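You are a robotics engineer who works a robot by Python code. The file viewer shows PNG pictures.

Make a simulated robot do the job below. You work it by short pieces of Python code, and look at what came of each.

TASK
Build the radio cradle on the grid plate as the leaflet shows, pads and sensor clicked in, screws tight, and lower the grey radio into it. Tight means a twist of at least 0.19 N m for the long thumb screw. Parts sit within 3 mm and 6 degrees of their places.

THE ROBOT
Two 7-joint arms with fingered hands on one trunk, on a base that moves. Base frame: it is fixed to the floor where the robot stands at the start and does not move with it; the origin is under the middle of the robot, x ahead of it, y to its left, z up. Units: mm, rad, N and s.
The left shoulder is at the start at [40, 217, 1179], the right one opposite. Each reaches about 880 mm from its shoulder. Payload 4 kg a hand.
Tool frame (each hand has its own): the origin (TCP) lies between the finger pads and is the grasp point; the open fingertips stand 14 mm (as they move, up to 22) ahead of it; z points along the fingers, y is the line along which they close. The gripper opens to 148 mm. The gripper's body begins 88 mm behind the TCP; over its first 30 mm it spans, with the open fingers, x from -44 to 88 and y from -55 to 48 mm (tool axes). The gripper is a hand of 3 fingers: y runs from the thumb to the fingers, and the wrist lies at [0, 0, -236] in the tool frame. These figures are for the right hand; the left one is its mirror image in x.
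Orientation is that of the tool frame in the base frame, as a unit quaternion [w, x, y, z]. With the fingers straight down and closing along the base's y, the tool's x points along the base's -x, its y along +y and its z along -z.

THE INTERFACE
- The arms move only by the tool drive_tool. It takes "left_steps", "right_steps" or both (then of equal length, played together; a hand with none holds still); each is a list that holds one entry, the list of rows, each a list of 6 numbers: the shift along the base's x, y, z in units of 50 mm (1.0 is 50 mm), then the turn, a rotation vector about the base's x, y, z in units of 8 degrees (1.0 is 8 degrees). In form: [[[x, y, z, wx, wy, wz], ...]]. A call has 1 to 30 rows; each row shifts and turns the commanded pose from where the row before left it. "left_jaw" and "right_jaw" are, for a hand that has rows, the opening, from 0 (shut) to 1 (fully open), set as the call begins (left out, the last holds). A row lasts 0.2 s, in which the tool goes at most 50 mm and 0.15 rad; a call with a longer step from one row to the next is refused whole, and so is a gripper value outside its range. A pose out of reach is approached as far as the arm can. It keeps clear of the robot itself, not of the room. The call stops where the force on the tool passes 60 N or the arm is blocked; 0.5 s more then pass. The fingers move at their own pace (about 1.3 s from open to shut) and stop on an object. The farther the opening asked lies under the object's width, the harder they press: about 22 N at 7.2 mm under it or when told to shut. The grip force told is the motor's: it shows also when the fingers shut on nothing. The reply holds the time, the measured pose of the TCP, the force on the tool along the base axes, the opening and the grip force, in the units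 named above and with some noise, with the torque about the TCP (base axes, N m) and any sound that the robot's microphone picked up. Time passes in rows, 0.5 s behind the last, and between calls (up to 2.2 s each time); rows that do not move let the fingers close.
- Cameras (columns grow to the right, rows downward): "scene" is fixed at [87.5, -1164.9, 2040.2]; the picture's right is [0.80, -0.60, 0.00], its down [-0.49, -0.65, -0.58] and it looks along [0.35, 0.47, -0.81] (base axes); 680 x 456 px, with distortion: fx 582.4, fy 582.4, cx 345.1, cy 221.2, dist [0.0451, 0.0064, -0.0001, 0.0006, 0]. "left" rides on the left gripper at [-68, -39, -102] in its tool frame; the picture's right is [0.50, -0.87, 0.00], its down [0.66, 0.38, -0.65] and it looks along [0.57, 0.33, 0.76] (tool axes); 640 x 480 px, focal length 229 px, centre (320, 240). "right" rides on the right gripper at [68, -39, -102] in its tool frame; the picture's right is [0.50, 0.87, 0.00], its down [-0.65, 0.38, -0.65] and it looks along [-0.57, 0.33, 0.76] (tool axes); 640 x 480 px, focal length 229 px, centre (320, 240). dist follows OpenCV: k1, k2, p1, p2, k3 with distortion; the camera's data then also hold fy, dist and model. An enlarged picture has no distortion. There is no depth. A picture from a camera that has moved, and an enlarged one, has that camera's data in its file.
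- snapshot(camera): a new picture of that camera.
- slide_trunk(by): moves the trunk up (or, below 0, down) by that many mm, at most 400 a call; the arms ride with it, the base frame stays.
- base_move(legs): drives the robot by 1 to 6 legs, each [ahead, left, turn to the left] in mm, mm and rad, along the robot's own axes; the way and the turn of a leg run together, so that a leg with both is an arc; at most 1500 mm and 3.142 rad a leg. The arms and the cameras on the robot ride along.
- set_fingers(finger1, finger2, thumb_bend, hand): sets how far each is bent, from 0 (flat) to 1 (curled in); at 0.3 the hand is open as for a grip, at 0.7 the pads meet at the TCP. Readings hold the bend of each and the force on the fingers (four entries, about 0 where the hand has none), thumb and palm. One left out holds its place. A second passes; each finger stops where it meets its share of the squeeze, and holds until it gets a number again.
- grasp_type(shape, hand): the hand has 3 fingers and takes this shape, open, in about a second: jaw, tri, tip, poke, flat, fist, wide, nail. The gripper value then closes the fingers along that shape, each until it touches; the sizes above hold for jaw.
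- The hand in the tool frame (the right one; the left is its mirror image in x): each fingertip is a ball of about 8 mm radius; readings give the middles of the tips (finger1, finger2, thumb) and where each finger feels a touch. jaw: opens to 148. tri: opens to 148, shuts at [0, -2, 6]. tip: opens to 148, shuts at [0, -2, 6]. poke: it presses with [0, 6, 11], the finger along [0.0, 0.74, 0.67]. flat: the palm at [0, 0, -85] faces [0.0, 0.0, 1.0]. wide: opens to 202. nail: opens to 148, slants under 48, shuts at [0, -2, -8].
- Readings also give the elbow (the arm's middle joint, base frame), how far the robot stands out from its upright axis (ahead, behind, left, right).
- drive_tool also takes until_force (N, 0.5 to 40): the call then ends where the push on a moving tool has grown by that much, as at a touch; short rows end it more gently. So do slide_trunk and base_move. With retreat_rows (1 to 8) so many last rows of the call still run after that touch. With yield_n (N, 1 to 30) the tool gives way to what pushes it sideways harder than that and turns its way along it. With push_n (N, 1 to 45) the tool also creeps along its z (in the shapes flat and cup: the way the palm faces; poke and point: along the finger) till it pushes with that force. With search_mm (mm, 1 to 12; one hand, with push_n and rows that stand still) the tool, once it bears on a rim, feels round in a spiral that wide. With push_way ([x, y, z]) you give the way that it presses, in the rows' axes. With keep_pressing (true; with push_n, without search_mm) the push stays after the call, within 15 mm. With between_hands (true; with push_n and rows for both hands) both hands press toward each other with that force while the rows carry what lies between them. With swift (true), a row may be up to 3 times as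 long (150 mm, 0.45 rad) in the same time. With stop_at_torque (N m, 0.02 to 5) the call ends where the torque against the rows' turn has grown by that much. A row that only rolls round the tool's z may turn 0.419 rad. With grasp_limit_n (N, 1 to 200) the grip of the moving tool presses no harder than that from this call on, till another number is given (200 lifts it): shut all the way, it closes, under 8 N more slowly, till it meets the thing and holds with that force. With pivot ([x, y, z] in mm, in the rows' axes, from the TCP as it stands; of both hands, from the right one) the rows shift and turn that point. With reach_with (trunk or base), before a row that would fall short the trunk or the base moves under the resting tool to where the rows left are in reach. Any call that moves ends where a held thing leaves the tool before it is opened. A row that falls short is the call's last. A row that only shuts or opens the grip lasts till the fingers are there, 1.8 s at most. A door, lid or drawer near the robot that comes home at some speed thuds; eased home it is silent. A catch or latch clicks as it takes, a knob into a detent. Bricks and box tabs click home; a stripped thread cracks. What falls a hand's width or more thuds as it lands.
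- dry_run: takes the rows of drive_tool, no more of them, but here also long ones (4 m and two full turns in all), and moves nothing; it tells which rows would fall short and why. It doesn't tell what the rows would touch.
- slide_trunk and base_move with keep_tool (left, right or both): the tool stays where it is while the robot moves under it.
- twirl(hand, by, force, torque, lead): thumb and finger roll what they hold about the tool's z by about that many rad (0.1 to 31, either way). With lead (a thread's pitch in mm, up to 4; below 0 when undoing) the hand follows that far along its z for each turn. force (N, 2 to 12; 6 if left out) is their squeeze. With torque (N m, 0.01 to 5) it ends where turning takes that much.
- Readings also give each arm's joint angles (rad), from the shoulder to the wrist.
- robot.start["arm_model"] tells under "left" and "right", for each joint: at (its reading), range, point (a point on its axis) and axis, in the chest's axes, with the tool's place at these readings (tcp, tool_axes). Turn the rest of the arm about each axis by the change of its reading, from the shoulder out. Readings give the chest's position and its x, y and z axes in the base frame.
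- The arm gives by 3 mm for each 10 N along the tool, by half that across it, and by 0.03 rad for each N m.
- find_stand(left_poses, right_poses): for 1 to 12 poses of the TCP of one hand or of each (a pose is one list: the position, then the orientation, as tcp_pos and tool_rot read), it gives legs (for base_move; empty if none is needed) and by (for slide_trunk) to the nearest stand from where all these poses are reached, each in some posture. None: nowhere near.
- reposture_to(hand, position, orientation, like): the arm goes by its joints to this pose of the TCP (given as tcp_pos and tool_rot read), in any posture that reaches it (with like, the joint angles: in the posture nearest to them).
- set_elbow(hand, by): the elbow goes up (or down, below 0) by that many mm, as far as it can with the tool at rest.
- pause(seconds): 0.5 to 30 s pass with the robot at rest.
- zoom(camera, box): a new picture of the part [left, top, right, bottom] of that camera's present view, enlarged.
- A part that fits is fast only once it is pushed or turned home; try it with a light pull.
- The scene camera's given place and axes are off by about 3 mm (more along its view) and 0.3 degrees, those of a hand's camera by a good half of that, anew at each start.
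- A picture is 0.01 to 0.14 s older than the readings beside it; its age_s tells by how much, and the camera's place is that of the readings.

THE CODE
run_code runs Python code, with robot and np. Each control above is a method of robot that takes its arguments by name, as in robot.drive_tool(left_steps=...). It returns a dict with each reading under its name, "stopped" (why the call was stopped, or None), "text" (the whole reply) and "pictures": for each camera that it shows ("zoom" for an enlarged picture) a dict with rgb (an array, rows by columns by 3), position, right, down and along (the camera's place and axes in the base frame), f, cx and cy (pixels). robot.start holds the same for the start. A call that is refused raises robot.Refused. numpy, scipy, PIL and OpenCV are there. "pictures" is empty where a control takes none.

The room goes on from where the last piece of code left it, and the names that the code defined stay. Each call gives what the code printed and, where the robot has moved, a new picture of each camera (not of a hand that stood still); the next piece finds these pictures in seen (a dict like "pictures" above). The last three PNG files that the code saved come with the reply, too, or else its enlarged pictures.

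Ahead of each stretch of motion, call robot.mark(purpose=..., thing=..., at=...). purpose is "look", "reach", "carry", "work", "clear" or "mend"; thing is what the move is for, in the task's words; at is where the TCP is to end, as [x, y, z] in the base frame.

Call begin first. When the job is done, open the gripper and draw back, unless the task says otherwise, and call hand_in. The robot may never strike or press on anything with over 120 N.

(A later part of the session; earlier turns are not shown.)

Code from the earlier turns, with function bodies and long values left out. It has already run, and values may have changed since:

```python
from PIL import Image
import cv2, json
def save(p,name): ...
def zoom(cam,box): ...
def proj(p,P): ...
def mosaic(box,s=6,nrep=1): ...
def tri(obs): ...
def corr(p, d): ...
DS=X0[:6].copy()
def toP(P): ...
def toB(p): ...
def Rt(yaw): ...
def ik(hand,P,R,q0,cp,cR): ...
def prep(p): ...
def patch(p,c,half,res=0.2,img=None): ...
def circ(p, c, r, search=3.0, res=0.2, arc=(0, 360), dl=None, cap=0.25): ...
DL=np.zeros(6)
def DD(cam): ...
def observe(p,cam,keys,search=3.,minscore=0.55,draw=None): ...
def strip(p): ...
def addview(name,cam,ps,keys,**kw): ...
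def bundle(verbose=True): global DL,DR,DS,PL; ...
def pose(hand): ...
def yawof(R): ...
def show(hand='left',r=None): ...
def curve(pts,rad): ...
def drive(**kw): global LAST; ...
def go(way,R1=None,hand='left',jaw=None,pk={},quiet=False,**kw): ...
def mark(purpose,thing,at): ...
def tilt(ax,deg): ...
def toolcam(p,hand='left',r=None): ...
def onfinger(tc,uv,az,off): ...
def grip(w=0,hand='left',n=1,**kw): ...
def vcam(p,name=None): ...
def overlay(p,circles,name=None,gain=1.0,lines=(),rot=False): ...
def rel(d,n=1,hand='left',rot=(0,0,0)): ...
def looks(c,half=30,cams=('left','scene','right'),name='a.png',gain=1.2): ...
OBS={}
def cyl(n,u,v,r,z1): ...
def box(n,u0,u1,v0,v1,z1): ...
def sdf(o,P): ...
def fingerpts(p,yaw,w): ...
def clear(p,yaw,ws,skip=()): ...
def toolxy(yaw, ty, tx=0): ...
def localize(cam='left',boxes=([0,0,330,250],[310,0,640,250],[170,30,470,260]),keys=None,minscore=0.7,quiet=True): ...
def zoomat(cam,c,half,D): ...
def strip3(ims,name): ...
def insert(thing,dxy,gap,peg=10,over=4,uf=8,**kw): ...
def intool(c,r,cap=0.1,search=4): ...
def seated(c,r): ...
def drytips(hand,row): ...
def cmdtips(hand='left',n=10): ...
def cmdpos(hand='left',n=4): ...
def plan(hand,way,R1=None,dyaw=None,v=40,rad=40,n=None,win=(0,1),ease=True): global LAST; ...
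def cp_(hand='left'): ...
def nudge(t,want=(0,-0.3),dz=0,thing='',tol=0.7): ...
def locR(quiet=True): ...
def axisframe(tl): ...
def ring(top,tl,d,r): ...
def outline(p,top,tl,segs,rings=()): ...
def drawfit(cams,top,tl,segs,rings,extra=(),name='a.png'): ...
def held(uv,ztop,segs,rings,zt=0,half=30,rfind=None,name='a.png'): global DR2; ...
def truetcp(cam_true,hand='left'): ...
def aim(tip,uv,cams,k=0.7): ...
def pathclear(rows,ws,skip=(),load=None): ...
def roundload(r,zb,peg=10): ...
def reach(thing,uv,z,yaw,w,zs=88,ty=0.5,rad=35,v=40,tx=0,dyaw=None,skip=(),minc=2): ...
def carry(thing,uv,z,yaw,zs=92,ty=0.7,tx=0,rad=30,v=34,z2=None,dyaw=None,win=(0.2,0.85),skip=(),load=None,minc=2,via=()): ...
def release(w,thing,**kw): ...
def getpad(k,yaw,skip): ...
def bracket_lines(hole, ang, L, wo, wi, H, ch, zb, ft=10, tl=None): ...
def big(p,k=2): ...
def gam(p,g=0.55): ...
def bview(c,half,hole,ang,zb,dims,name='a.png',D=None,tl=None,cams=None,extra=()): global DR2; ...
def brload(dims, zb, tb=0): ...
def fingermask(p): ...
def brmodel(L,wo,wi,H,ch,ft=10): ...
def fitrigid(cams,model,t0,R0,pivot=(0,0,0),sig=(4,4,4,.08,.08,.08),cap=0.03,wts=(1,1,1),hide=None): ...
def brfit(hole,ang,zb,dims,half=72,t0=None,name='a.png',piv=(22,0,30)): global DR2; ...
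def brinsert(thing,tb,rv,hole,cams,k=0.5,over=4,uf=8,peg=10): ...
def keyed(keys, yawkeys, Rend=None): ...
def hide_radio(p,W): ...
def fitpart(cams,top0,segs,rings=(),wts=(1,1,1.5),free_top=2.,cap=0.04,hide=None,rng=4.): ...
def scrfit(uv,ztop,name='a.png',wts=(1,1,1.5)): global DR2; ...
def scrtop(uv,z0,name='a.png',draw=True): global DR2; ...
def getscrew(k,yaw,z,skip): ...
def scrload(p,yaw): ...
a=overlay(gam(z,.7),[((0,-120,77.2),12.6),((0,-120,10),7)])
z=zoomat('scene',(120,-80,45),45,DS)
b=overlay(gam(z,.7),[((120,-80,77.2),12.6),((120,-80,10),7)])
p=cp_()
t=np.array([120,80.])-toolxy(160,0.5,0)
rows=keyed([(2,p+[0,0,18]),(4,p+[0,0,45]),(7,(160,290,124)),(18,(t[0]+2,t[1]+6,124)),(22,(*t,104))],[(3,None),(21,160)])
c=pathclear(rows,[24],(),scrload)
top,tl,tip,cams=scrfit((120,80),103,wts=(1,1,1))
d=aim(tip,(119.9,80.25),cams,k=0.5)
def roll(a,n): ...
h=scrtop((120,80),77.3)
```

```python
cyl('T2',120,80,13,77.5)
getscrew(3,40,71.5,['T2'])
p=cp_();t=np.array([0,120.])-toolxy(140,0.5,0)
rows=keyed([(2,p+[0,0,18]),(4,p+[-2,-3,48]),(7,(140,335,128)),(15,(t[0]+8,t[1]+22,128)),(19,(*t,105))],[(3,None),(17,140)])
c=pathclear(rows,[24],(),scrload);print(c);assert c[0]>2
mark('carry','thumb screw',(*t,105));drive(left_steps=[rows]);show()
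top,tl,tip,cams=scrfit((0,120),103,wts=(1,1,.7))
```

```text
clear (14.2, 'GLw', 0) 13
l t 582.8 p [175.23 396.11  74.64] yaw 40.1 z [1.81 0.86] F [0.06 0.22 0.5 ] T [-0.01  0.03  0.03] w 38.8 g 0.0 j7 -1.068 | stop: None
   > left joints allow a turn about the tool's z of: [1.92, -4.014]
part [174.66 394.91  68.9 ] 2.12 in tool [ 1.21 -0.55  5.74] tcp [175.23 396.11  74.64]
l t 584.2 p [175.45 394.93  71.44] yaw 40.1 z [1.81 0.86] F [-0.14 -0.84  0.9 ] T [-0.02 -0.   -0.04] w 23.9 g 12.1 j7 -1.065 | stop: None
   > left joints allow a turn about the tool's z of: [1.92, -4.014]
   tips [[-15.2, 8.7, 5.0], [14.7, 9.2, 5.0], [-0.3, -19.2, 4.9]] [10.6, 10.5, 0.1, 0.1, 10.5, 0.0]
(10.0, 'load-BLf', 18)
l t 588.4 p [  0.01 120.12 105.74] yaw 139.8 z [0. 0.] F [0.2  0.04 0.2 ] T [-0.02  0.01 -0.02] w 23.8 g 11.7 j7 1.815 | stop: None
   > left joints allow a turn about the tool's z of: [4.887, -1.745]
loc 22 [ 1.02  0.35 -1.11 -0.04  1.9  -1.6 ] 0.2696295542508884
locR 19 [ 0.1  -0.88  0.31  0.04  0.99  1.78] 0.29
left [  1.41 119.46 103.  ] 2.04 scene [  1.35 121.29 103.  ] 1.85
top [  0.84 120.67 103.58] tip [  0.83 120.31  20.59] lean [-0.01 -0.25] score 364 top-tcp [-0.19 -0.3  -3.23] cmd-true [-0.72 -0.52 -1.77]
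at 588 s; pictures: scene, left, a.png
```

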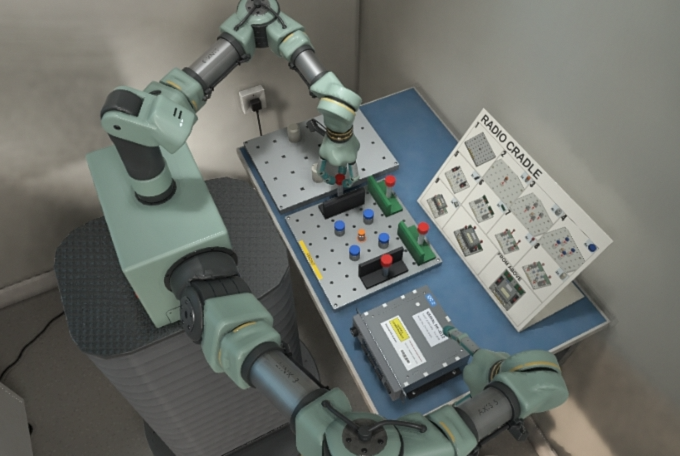

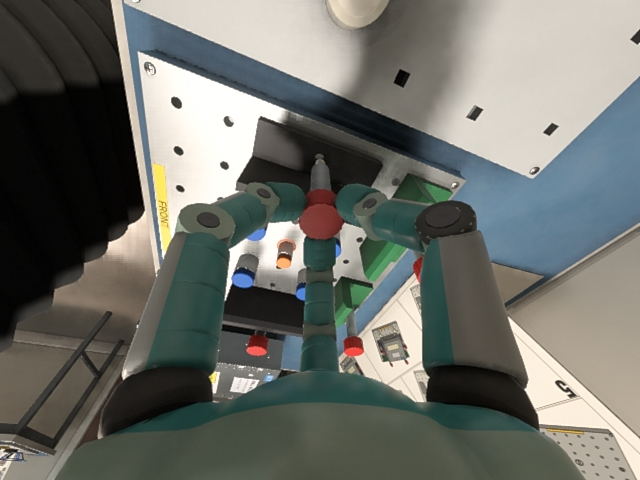

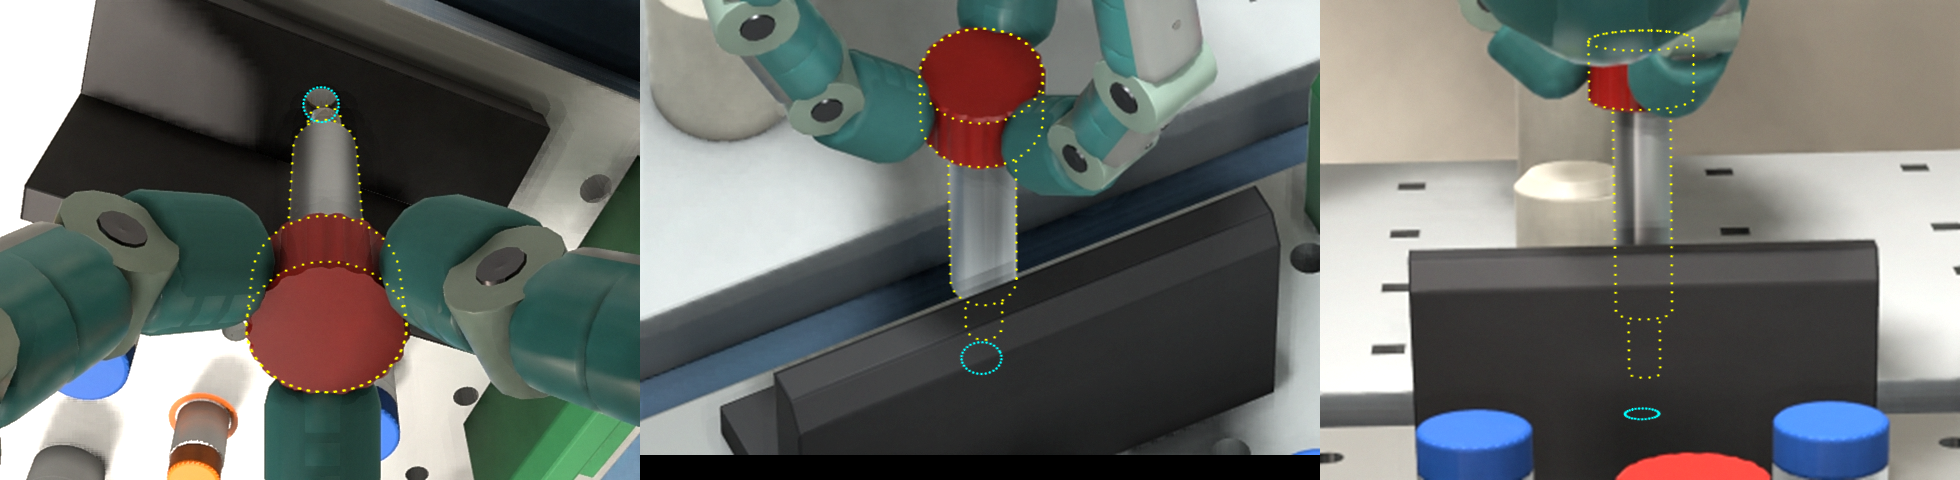

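```python
d=aim(tip,(-0.05,120.15),cams,k=0.5)
insert('thumb screw',d,tip[2],peg=10,over=4,uf=4)
h=scrtop((0,120),82.5,draw=False)
assert h is not None and h[2]<83.5
mark('work','thumb screw',(0,120,79))
LAST=robot.twirl(hand='left',by=31,force=8,torque=0.28,lead=1.25);show();print(cp_())
h=scrtop((0,120),78.5)
```

```text
true tcp [  1.03 120.97 106.81] read [  0.01 120.12 105.74] cmd-true [-0.72 -0.52 -1.77] shift [-0.52  0.1 ]
l t 590.6 p [ -0.15 119.37  83.64] yaw 139.8 z [-2.44 -1.43] F [-1.18 -0.22  0.8 ] T [0.01 0.02 0.03] w 23.8 g 12.0 j7 1.834 | stop: stopped in row 7 (left hand): the force on the tool changed by as much as was asked; the commanded pose now lies on the row's line, as far along as the tool got
   > left joints allow a turn about the tool's z of: [4.887, -1.745]
   > stopped in row 7 (left hand): the force on the tool changed by as much as was asked; the commanded pose now lies on the row's line, as far along as the tool got
   seat expected at z 85.2
head top [  0.07 119.42  82.53] [0.14, 0.14] 1.86 1.9
l t 653.2 p [  0.32 121.19  80.74] yaw -120.0 z [ 6.31 11.84] F [-0.1  -0.53 -0.5 ] T [-0.01  0.04 -0.04] w 31.3 g 0.0 j7 -2.599 | stop: None
   > fingers rolled: 20.246
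   > strokes: 7
[  0.17 120.5   79.21]
head top [ -0.01 120.19  77.88] [0.16, 0.16] 1.95 1.82
at 653 s; pictures: scene, left, a.png
```

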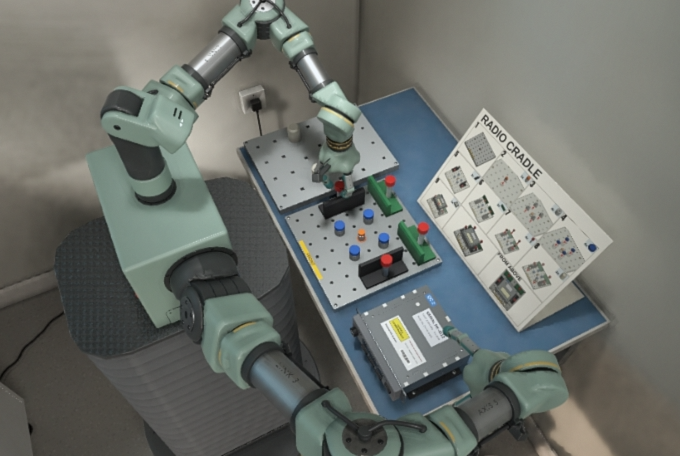

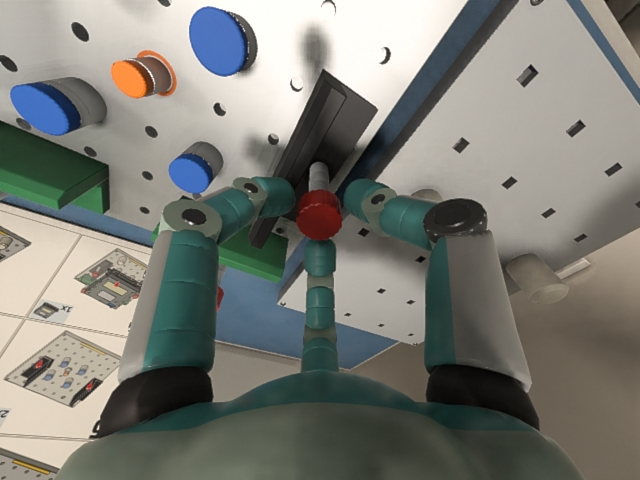

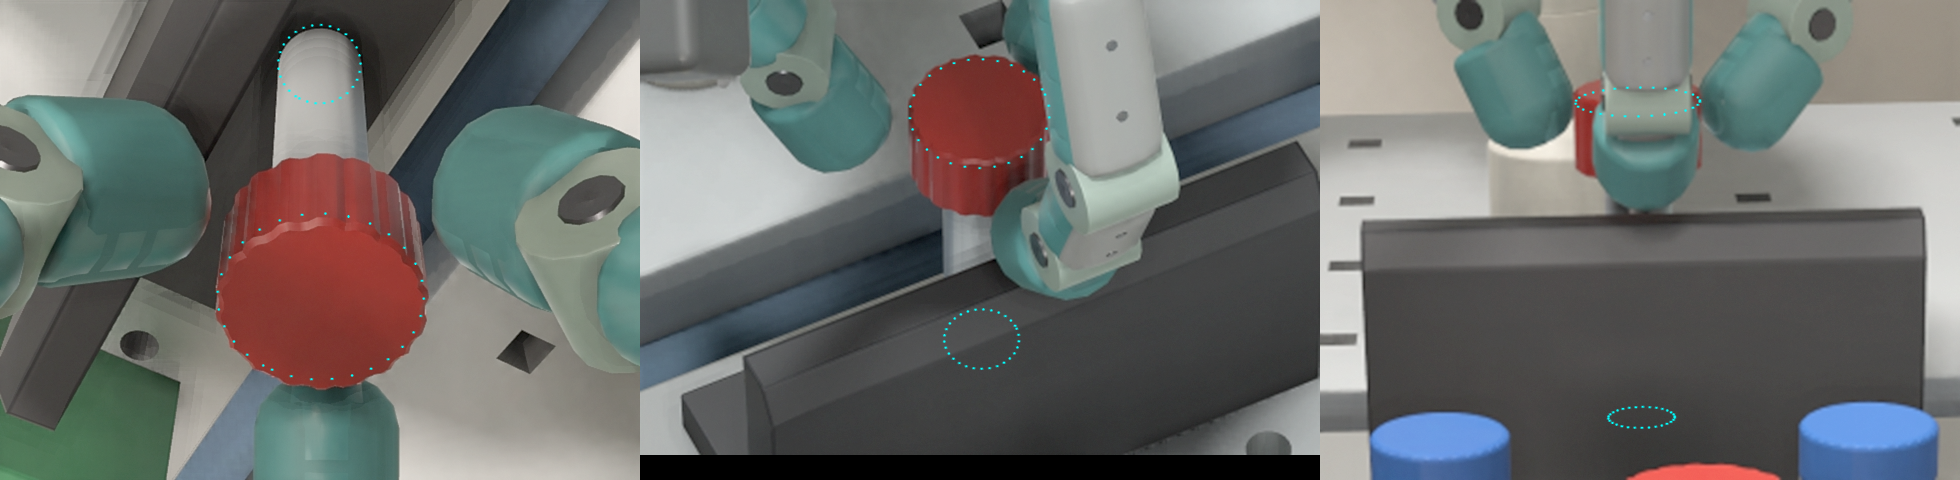

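```python
mark('work','thumb screw',(0,120,77))
drive(left_steps=[rel((0,-0.3,1.3),rot=(0,0,6))+roll(-2.9,8)])
LAST=robot.twirl(hand='left',by=14,force=8,torque=0.28,lead=1.25);show();print(cp_())
h=scrtop((0,120),77.3)
```

```text
l t 700.0 p [ -1.24 118.15  75.54] yaw -98.2 z [ 9.28 27.08] F [-0.06 -0.22 -0.4 ] T [-0.    0.01 -0.01] w 32.5 g 0.2 j7 -2.215 | stop: the twist at the wrist rose to the torque asked for
   > fingers rolled: 5.603
   > strokes: 6
   > stopped: the twist at the wrist rose to the torque asked for
[ -0.88 118.65  76.37]
head top [  0.5  120.96  75.71] [0.11, 0.11] 1.84 1.6
at 700 s; pictures: scene, left, a.png
```

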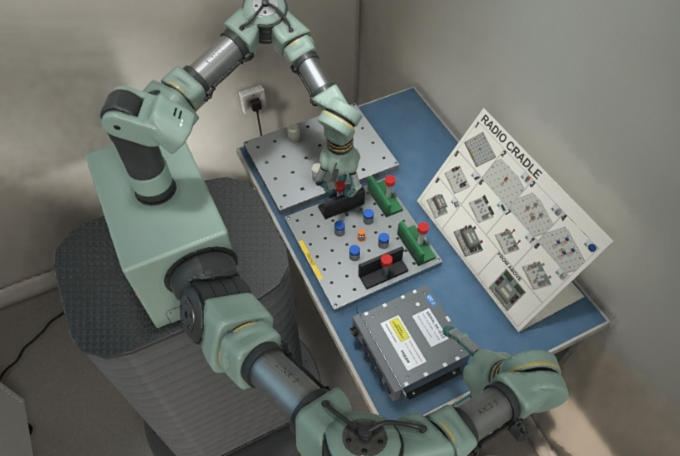

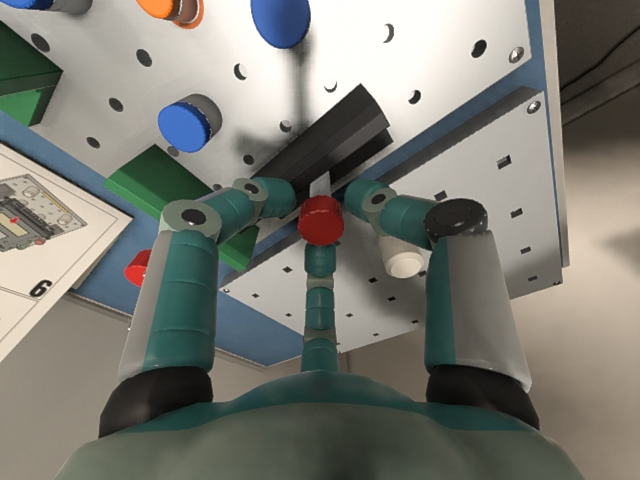

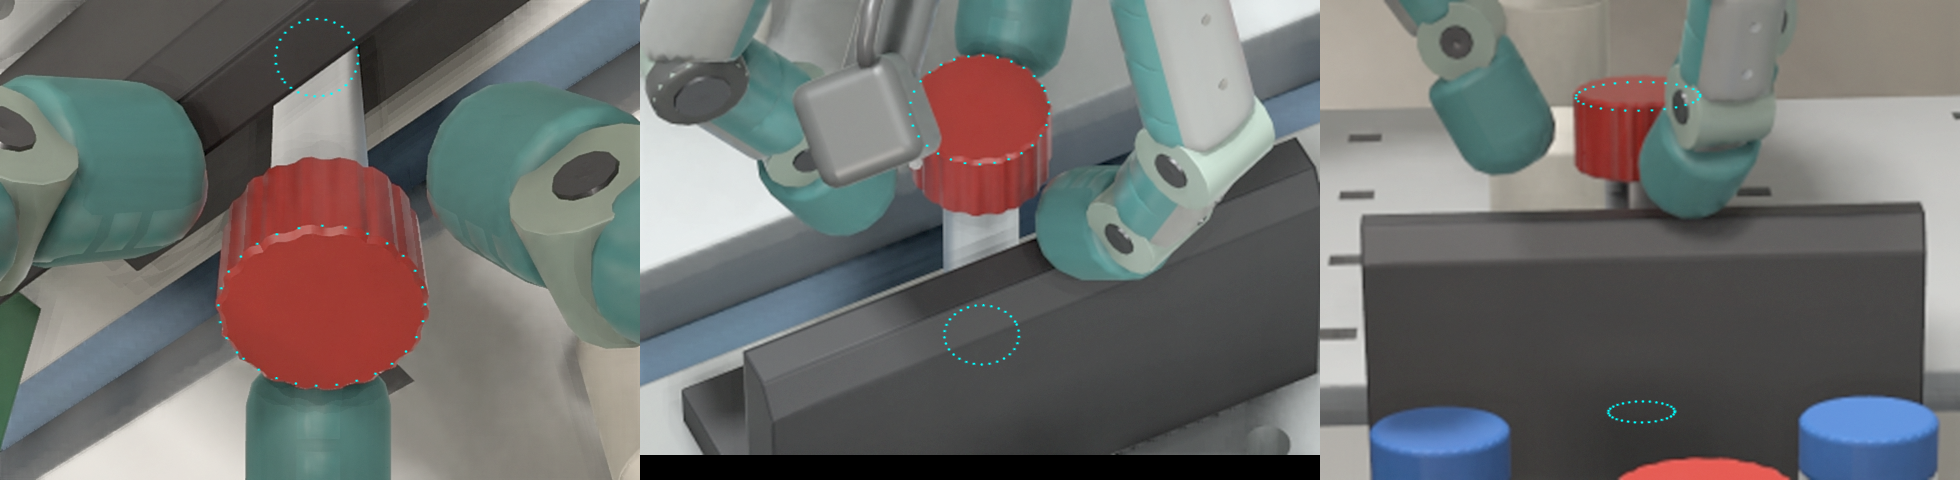

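```python
def knurl(uv,cam='scene',z=77.2,name=None,D=None):
    p=zoomat(cam,(*uv,z-3),22,D if D is not None else (DS if cam=='scene' else localize()))
    c=p['rgb'].astype(np.float32);red=((c[...,0]>1.7*c[...,1])&(c[...,0]>1.7*c[...,2])).astype(np.float32)
    th=np.linspace(0,2*np.pi,720,endpoint=False);rs=np.arange(10,14.6,.05)
    P=toB(np.stack([uv[0]+rs[None]*np.cos(th)[:,None],uv[1]+rs[None]*np.sin(th)[:,None],np.full((720,len(rs)),z)],-1));q=proj(p,P).astype(np.float32)
    return cv2.remap(p['rgb'],q[...,0],q[...,1],cv2.INTER_CUBIC).transpose(1,0,2),p
k0,p0=knurl((0,120));l0,pl0=knurl((0,120),'left')
mark('work','thumb screw',(0,120,76.5))
grip(0,grasp_limit_n=20,n=2)
k1,p1=knurl((0,120))
drive(left_steps=[roll(0.3,15)],stop_at_torque=0.23);show()
k2,p2=knurl((0,120));l2,pl2=knurl((0,120),'left')
Image.fromarray(cv2.resize(np.vstack([k0,k1,k2,l0,l2]),None,fx=2,fy=1.6)).save('a.png')
strip3([gam(p,.7)['rgb'] for p in (p0,p2)],'b.png')
```

```text
l t 701.5 p [ -1.16 118.26  75.14] yaw -98.0 z [ 9.24 27.1 ] F [ 0.15 -2.41 -0.1 ] T [-0.04  0.03  0.03] w 21.6 g 20.4 j7 -2.215 | stop: None
   > left joints allow a turn about the tool's z of: [0.698, -5.934]
   tips [[-12.7, 7.9, 5.1], [17.0, 10.0, 6.1], [0.5, -16.7, 4.8]] [12.1, 14.2, 0.1, 0.0, 13.2, 0.0]
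l t 706.2 p [ -1.32 118.54  75.64] yaw -110.0 z [ 8.13 30.56] F [-0.25  0.77 -0.1 ] T [ 0.05 -0.    0.26] w 21.6 g 19.9 j7 -2.416 | stop: stopped in row 12 (left hand): the torque grew by the amount asked; the commanded pose is now the measured one
   > left joints allow a turn about the tool's z of: [0.524, -6.109]
   > stopped in row 12 (left hand): the torque grew by the amount asked; the commanded pose is now the measured one
at 706 s; pictures: scene, left, a.png, b.png
```

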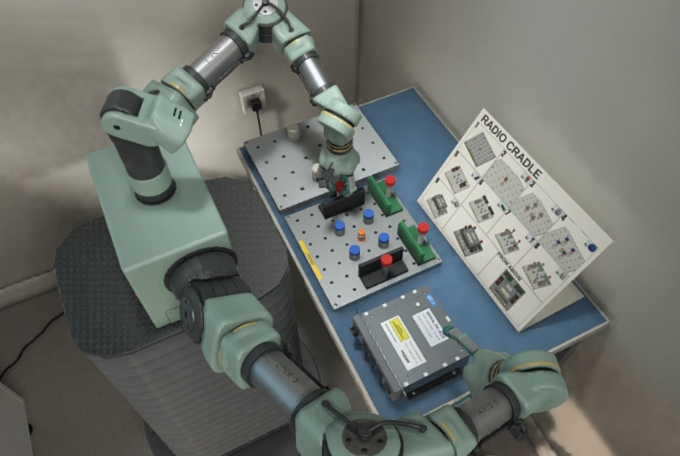

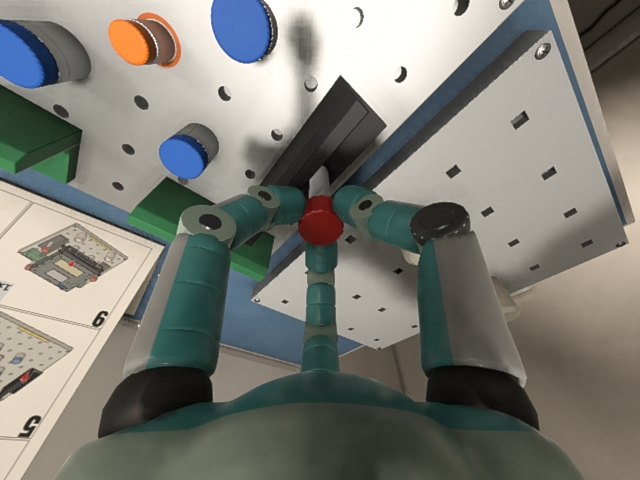

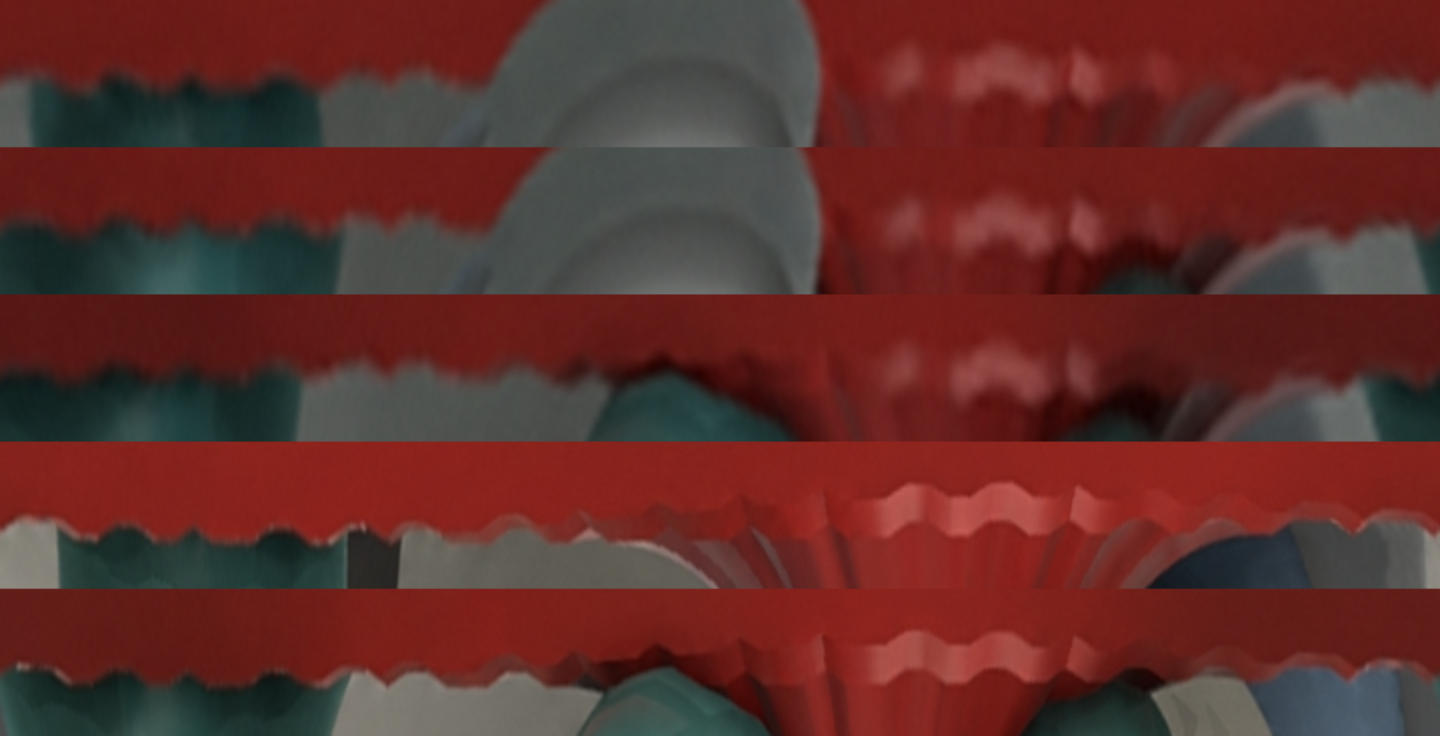

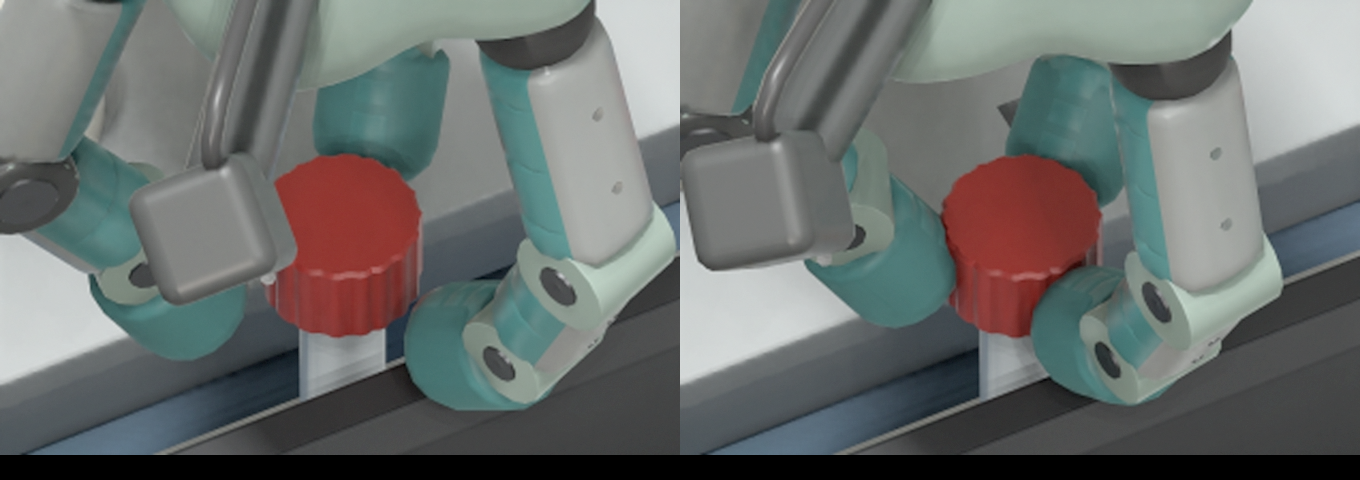

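```python
release(40,'thumb screw');cyl('T3',0,120,13,77.5)
reach('post',(-15,220),36,-80,47,ty=0.3,tx=0.3,zs=108,skip=['post0'],rad=24,v=30,minc=1)
a=zoomat('left',(-15,220,40),32,DL);b=zoomat('scene',(-15,220,30),36,DS);DR2=locR();c=zoomat('right',(-15,220,30),40,DR2)
m=[((-15,220,47),12.5),((-15,220,42),16.5),((-15,220,2),16.5)]
strip3([overlay(a,m),overlay(b,m),overlay(c,m,rot=True)],'a.png')
z=zoomat('scene',(0,120,60),45,DS);print('T3',circ(z,np.array([0,120,77.3]),12.6,cap=.1))
z=zoomat('scene',(120,80,60),45,DS);print('T2',circ(z,np.array([120,80,77.3]),12.6,cap=.1))
```

```text
clear (5.1, 'T3', 0) 9
l t 709.8 p [-16.54 220.29  36.54] yaw -79.9 z [1.13 1.65] F [-0.75 -0.86  0.2 ] T [ 0.   -0.02 -0.02] w 47.5 g 0.1 j7 -2.044 | stop: None
   > left joints allow a turn about the tool's z of: [1.047, -5.76]
T3 (array([ -0.28, 119.64,  77.3 ]), np.float64(1.8460797309875487))
T2 (array([119.84,  79.73,  77.3 ]), np.float64(1.8068195382754009))
at 710 s; pictures: scene, left, a.png
```

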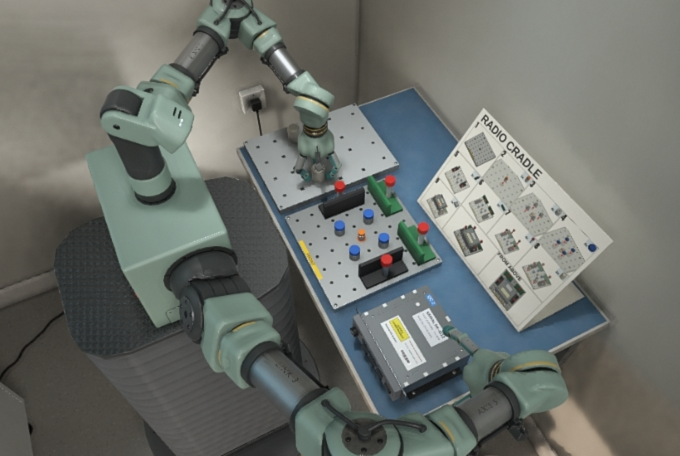

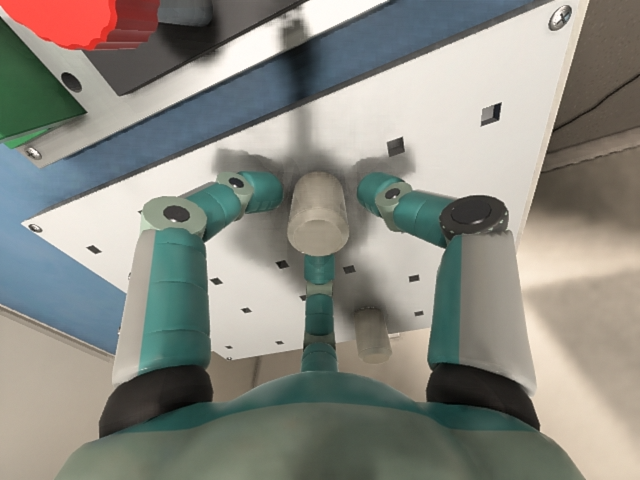

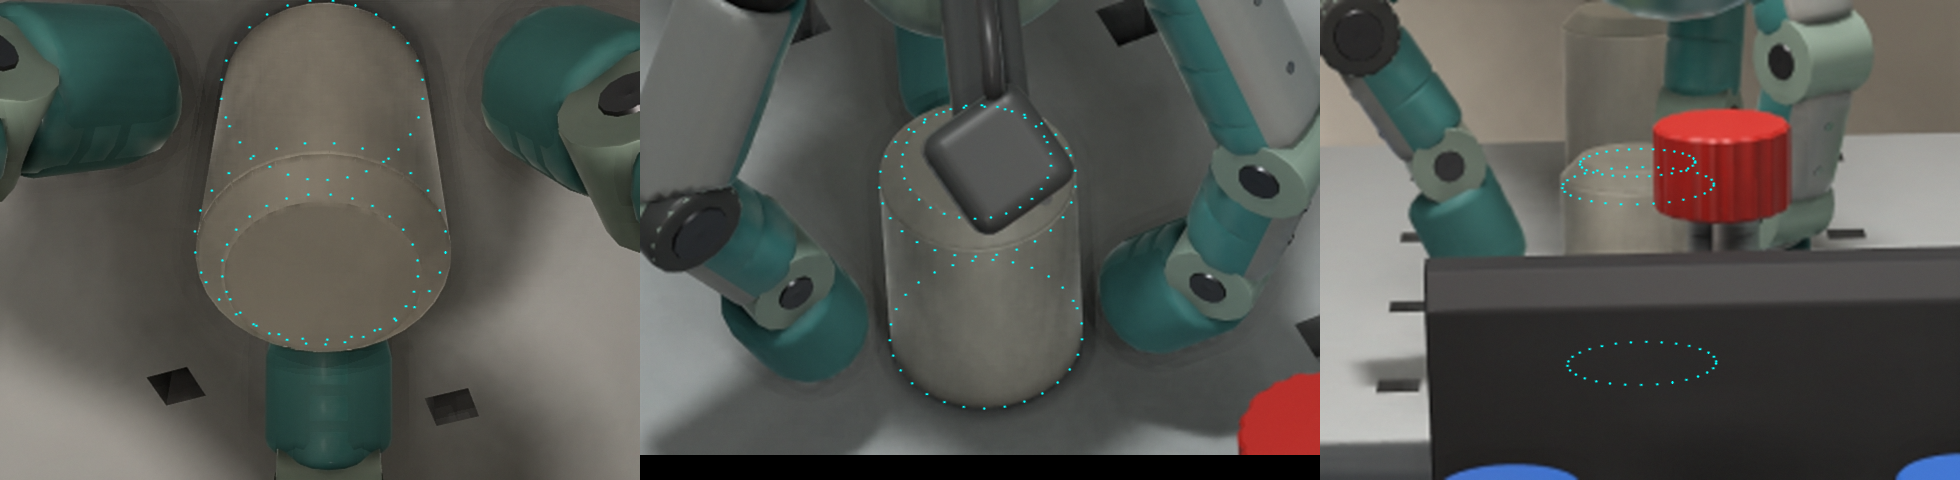

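```python
grip(0,grasp_limit_n=12);del OBS['post0']
carry('post',(-120,-80),52,25,zs=78,z2=74,ty=0.3,tx=0.3,load=roundload(16.5,34),rad=30,via=[(-122,160,78)],v=32,win=(0.12,0.92))
POST=([(4,46,16.5),(46,56,3.7)],[(0,12.5),(4,16.5)])
def postfit(uv,ztop,name='a.png'):
    global DR2
    D=localize(quiet=False);DR2=locR(False);mid=(*uv,ztop/2)
    cams=[zoomat('left',(*uv,ztop-22),36,D),zoomat('scene',mid,36,DS),zoomat('right',mid,42,DR2)]
    c=np.array([*uv,ztop],float)
    ca,sa=circ(cams[0],c,12.5,search=5,cap=.05);cb,sb=circ(cams[1],c,12.5,search=5,cap=.05);print('left',ca,round(sa,2),'scene',cb,round(sb,2))
    top=ca if ca is not None else c
    if cb is not None and ca is not None:
        P,e=tri([(cams[0],*proj(cams[0],toB(ca))),(cams[1],*proj(cams[1],toB(cb)))]);print(toP(P),e)
        if e[0]<0.4 and np.linalg.norm(toP(P)-top)<3: top=toP(P)
    top,tl,sc=fitpart(cams,top,*POST,wts=(1,1,1.5));tip=top+axisframe(tl)[0]*56
    T=truetcp(cams[0]);print('top',top,'tip',tip,'lean',np.degrees(tl),'score',round(sc),'top-tcp',top-T)
    drawfit(cams,top,tl,*POST,[((*uv,0),4.1)],name);return top,tl,tip,cams
top,tl,tip,cams=postfit((-120,-80),64.5)
```

```text
l t 711.2 p [-16.11 220.17  36.34] yaw -79.9 z [1.13 1.65] F [ 0.43 -0.12 -0.5 ] T [ 0.02 -0.02  0.01] w 29.6 g 8.6 j7 -2.044 | stop: None
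   > left joints allow a turn about the tool's z of: [1.047, -5.76]
   tips [[-19.4, 10.8, 6.5], [19.0, 10.1, 6.6], [-0.7, -21.9, 4.6]] [7.6, 7.7, 0.1, 0.1, 6.6, 0.0]
clear (28.1, 'BLw', 8) 16
l t 715.0 p [-118.99  -80.72   51.34] yaw 24.9 z [-3.2  -3.13] F [-0.62  1.1   0.  ] T [-0.01  0.01  0.02] w 29.8 g 8.2 j7 0.337 | stop: None
   > left joints allow a turn about the tool's z of: [3.491, -3.142]
loc 18 [-1.12  0.61 -0.19  0.04 -0.55 -1.31] 0.22775318316555423
locR 14 [ 0.15 -0.36  0.17  0.75  1.03  2.13] 0.34
left [-119.25  -79.72   64.5 ] 2.05 scene [-119.54  -79.57   64.5 ] 1.08
[-119.47  -79.6    64.34] [0.12, 0.12]
top [-119.32  -79.67   64.62] tip [-119.08  -80.03    8.62] lean [ 0.25 -0.37] score 639 top-tcp [-0.11 -0.18 12.75]
at 715 s; pictures: scene, left, a.png
```

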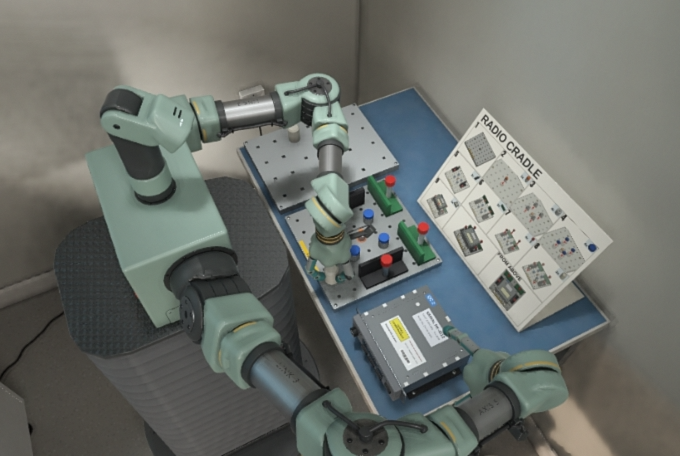

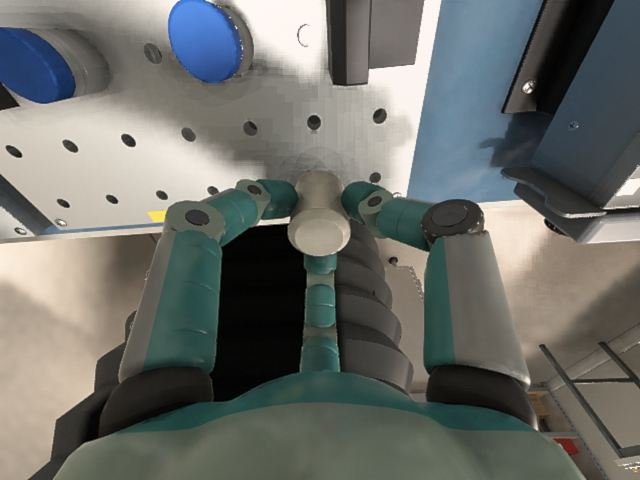

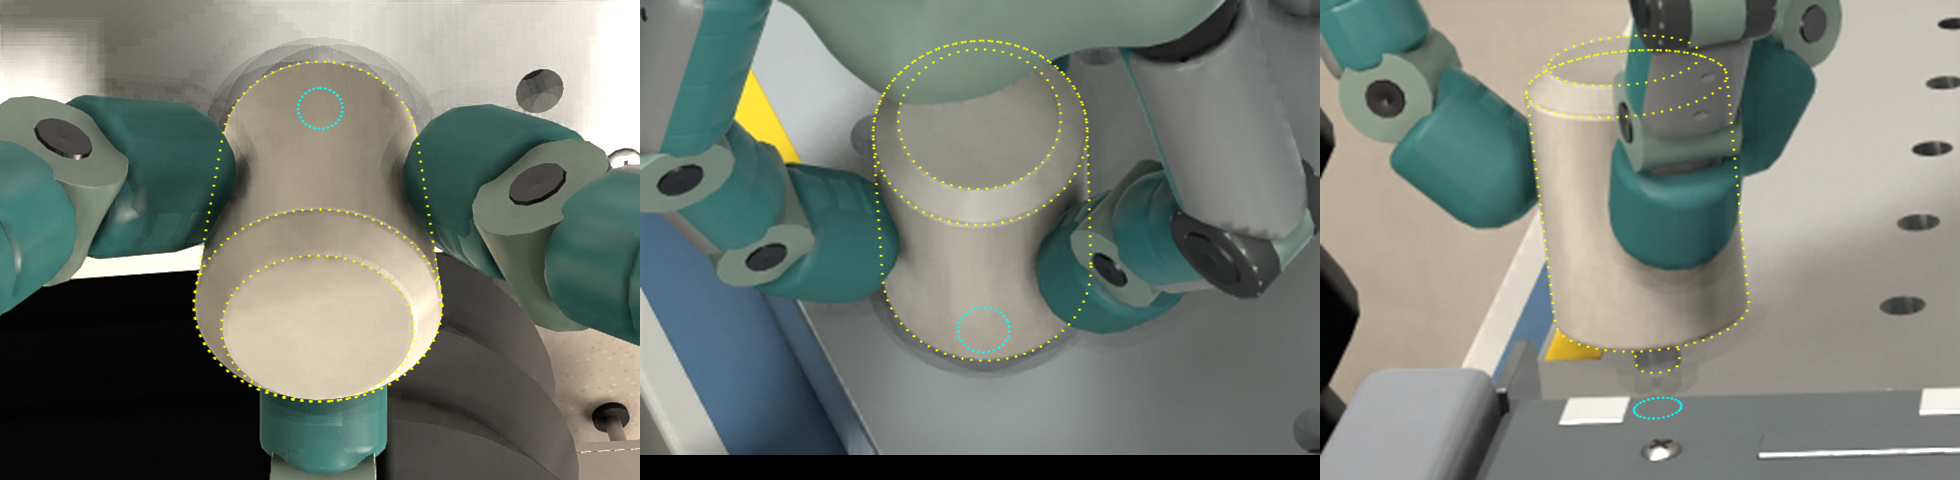

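```python
d=aim(tip,(-120,-80),cams,k=0.5)
zs=toP(pose('left')[0])[2]-tip[2]-10
insert('post',d,tip[2]+10,over=3.5)
assert toP(pose('left')[0])[2]<zs+2
release(45,'post');cyl('P0',-120,-80,16.5,46)
reach('post',(-15,380),36,25,47,ty=0.3,tx=0.3,zs=102,skip=['post1'],rad=30,v=42,minc=1)
cc,t,a=intool((-15,380,48),12.5,cap=.05);b=seated((-120,-80,46),12.5)
assert np.hypot(t[0],t[1])<3.5
grip(0,grasp_limit_n=12);del OBS['post1']
carry('post',(-120,80),52,25,zs=76,z2=74,ty=0.2,tx=0.2,load=roundload(16.5,34),rad=30,via=[(-115,180,76)],v=34)
top,tl,tip,cams=postfit((-120,80),64.5)
```

```text
true tcp [-119.21  -79.49   51.88] read [-118.99  -80.72   51.34] cmd-true [-0.39 -0.57 -0.09] shift [-0.73  0.32]
l t 717.1 p [-120.28  -80.36   33.14] yaw 24.9 z [-0.68 -4.42] F [-0.46 -0.8   6.  ] T [0.01 0.05 0.  ] w 30.4 g 11.4 j7 0.347 | stop: None
   > left joints allow a turn about the tool's z of: [3.665, -3.142]
   seat expected at z 32.7
clear (3.0, 'P0', 0) 16
l t 721.7 p [-15.63 379.47  36.14] yaw 24.9 z [-1.23  3.81] F [-0.25  0.26 -0.9 ] T [-0.01 -0.02  0.01] w 45.9 g 0.0 j7 -0.833 | stop: None
   > left joints allow a turn about the tool's z of: [2.269, -4.014]
part [-16.63 379.84  48.  ] 1.59 in tool [  0.75   0.8  -11.86] tcp [-15.63 379.47  36.14]
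seat check [-120.06  -80.09   46.  ] 0.72
l t 723.2 p [-15.59 379.28  36.04] yaw 24.9 z [-1.23  3.81] F [-0.22  0.06 -0.2 ] T [0.   0.03 0.02] w 29.7 g 12.1 j7 -0.831 | stop: None
   > left joints allow a turn about the tool's z of: [2.269, -4.014]
   tips [[-18.1, 10.3, 6.2], [18.8, 10.7, 5.8], [-1.0, -21.5, 5.0]] [10.9, 10.7, 0.1, 0.0, 10.7, 0.0]
clear (32.4, 'BLw', 12) 13
l t 726.6 p [-119.41   79.03   52.14] yaw 24.9 z [0.06 6.33] F [-0.38 -0.68 -0.8 ] T [-0.02 -0.01  0.01] w 29.6 g 11.9 j7 0.255 | stop: None
   > left joints allow a turn about the tool's z of: [3.84, -3.316]
loc 18 [-0.58 -0.08  0.32 -0.51 -0.77 -0.4 ] 0.21997881870199418
locR 17 [ 0.31 -0.46  0.23  0.63  0.72  2.14] 0.42
left [-121.64   78.86   64.5 ] 1.72 scene [-120.4    79.62   64.5 ] 1.26
[-120.67   78.8    65.66] [0.03, 0.03]
top [-120.61   78.7    65.85] tip [-120.35   79.66    9.86] lean [0.27 0.98] score 668 top-tcp [-1.07 -1.02 13.96]
at 727 s; pictures: scene, left, a.png
```

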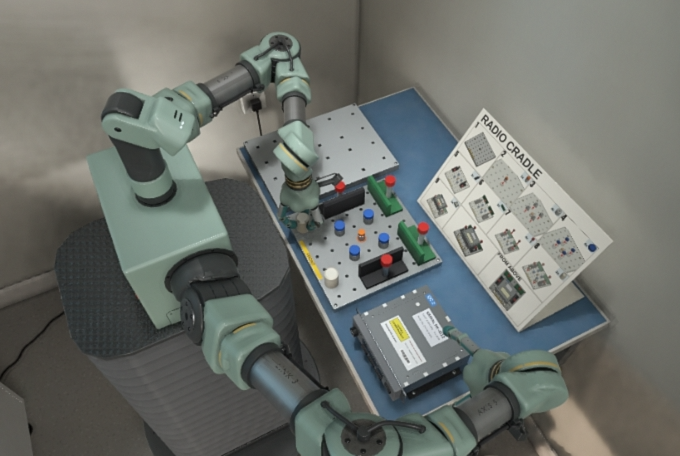

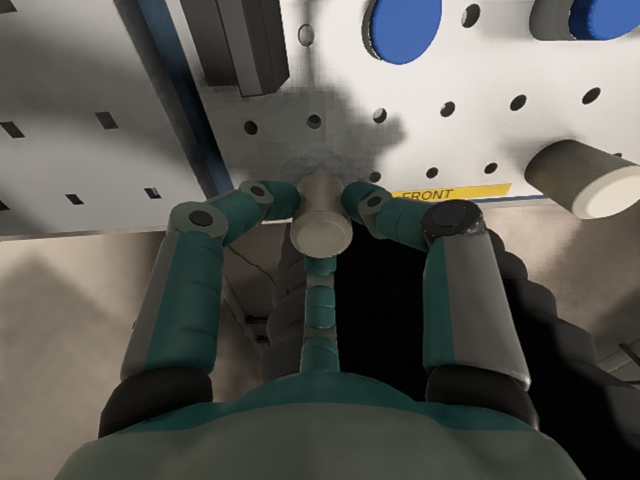

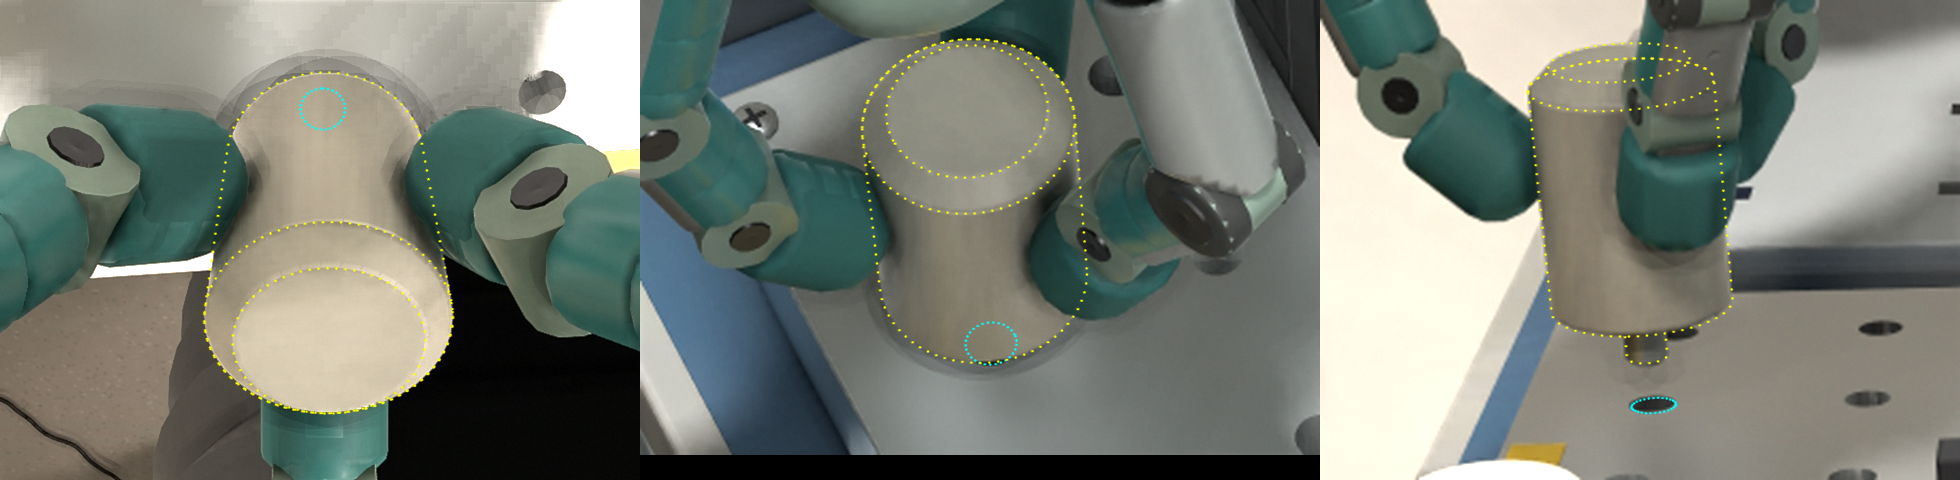

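```python
d=aim(tip,(-120,80),cams,k=0.5)
zs=toP(pose('left')[0])[2]-tip[2]-10
insert('post',d,tip[2]+10,over=3.5)
assert toP(pose('left')[0])[2]<zs+2
release(50,'post');cyl('P1',-120,80,16.5,46)
DR2=locR(False)
Ra=corr(zoom('right',[235,85,445,245]),DR2);save(gam(big(Ra),.7),'a.png')
Sa=corr(mosaic([345,280,475,405],nrep=1),DS);save(gam(Sa,.8),'b.png')
```

```text
true tcp [-119.55   79.72   51.89] read [-119.41   79.03   52.14] cmd-true [-0.2   0.06  0.19] shift [0.45 0.31]
l t 728.8 p [-119.56   79.81   32.94] yaw 24.9 z [-1.84  5.71] F [-0.17  0.88  2.2 ] T [ 0.02 -0.03  0.02] w 29.4 g 12.0 j7 0.258 | stop: stopped in row 7 (left hand): the force on the tool changed by as much as was asked; the commanded pose now lies on the row's line, as far along as the tool got
   > left joints allow a turn about the tool's z of: [3.84, -3.316]
   > stopped in row 7 (left hand): the force on the tool changed by as much as was asked; the commanded pose now lies on the row's line, as far along as the tool got
   seat expected at z 32.3
locR 14 [ 0.19 -0.71  0.13  0.38  0.86  1.76] 0.31
at 730 s; pictures: scene, left, a.png, b.png
```

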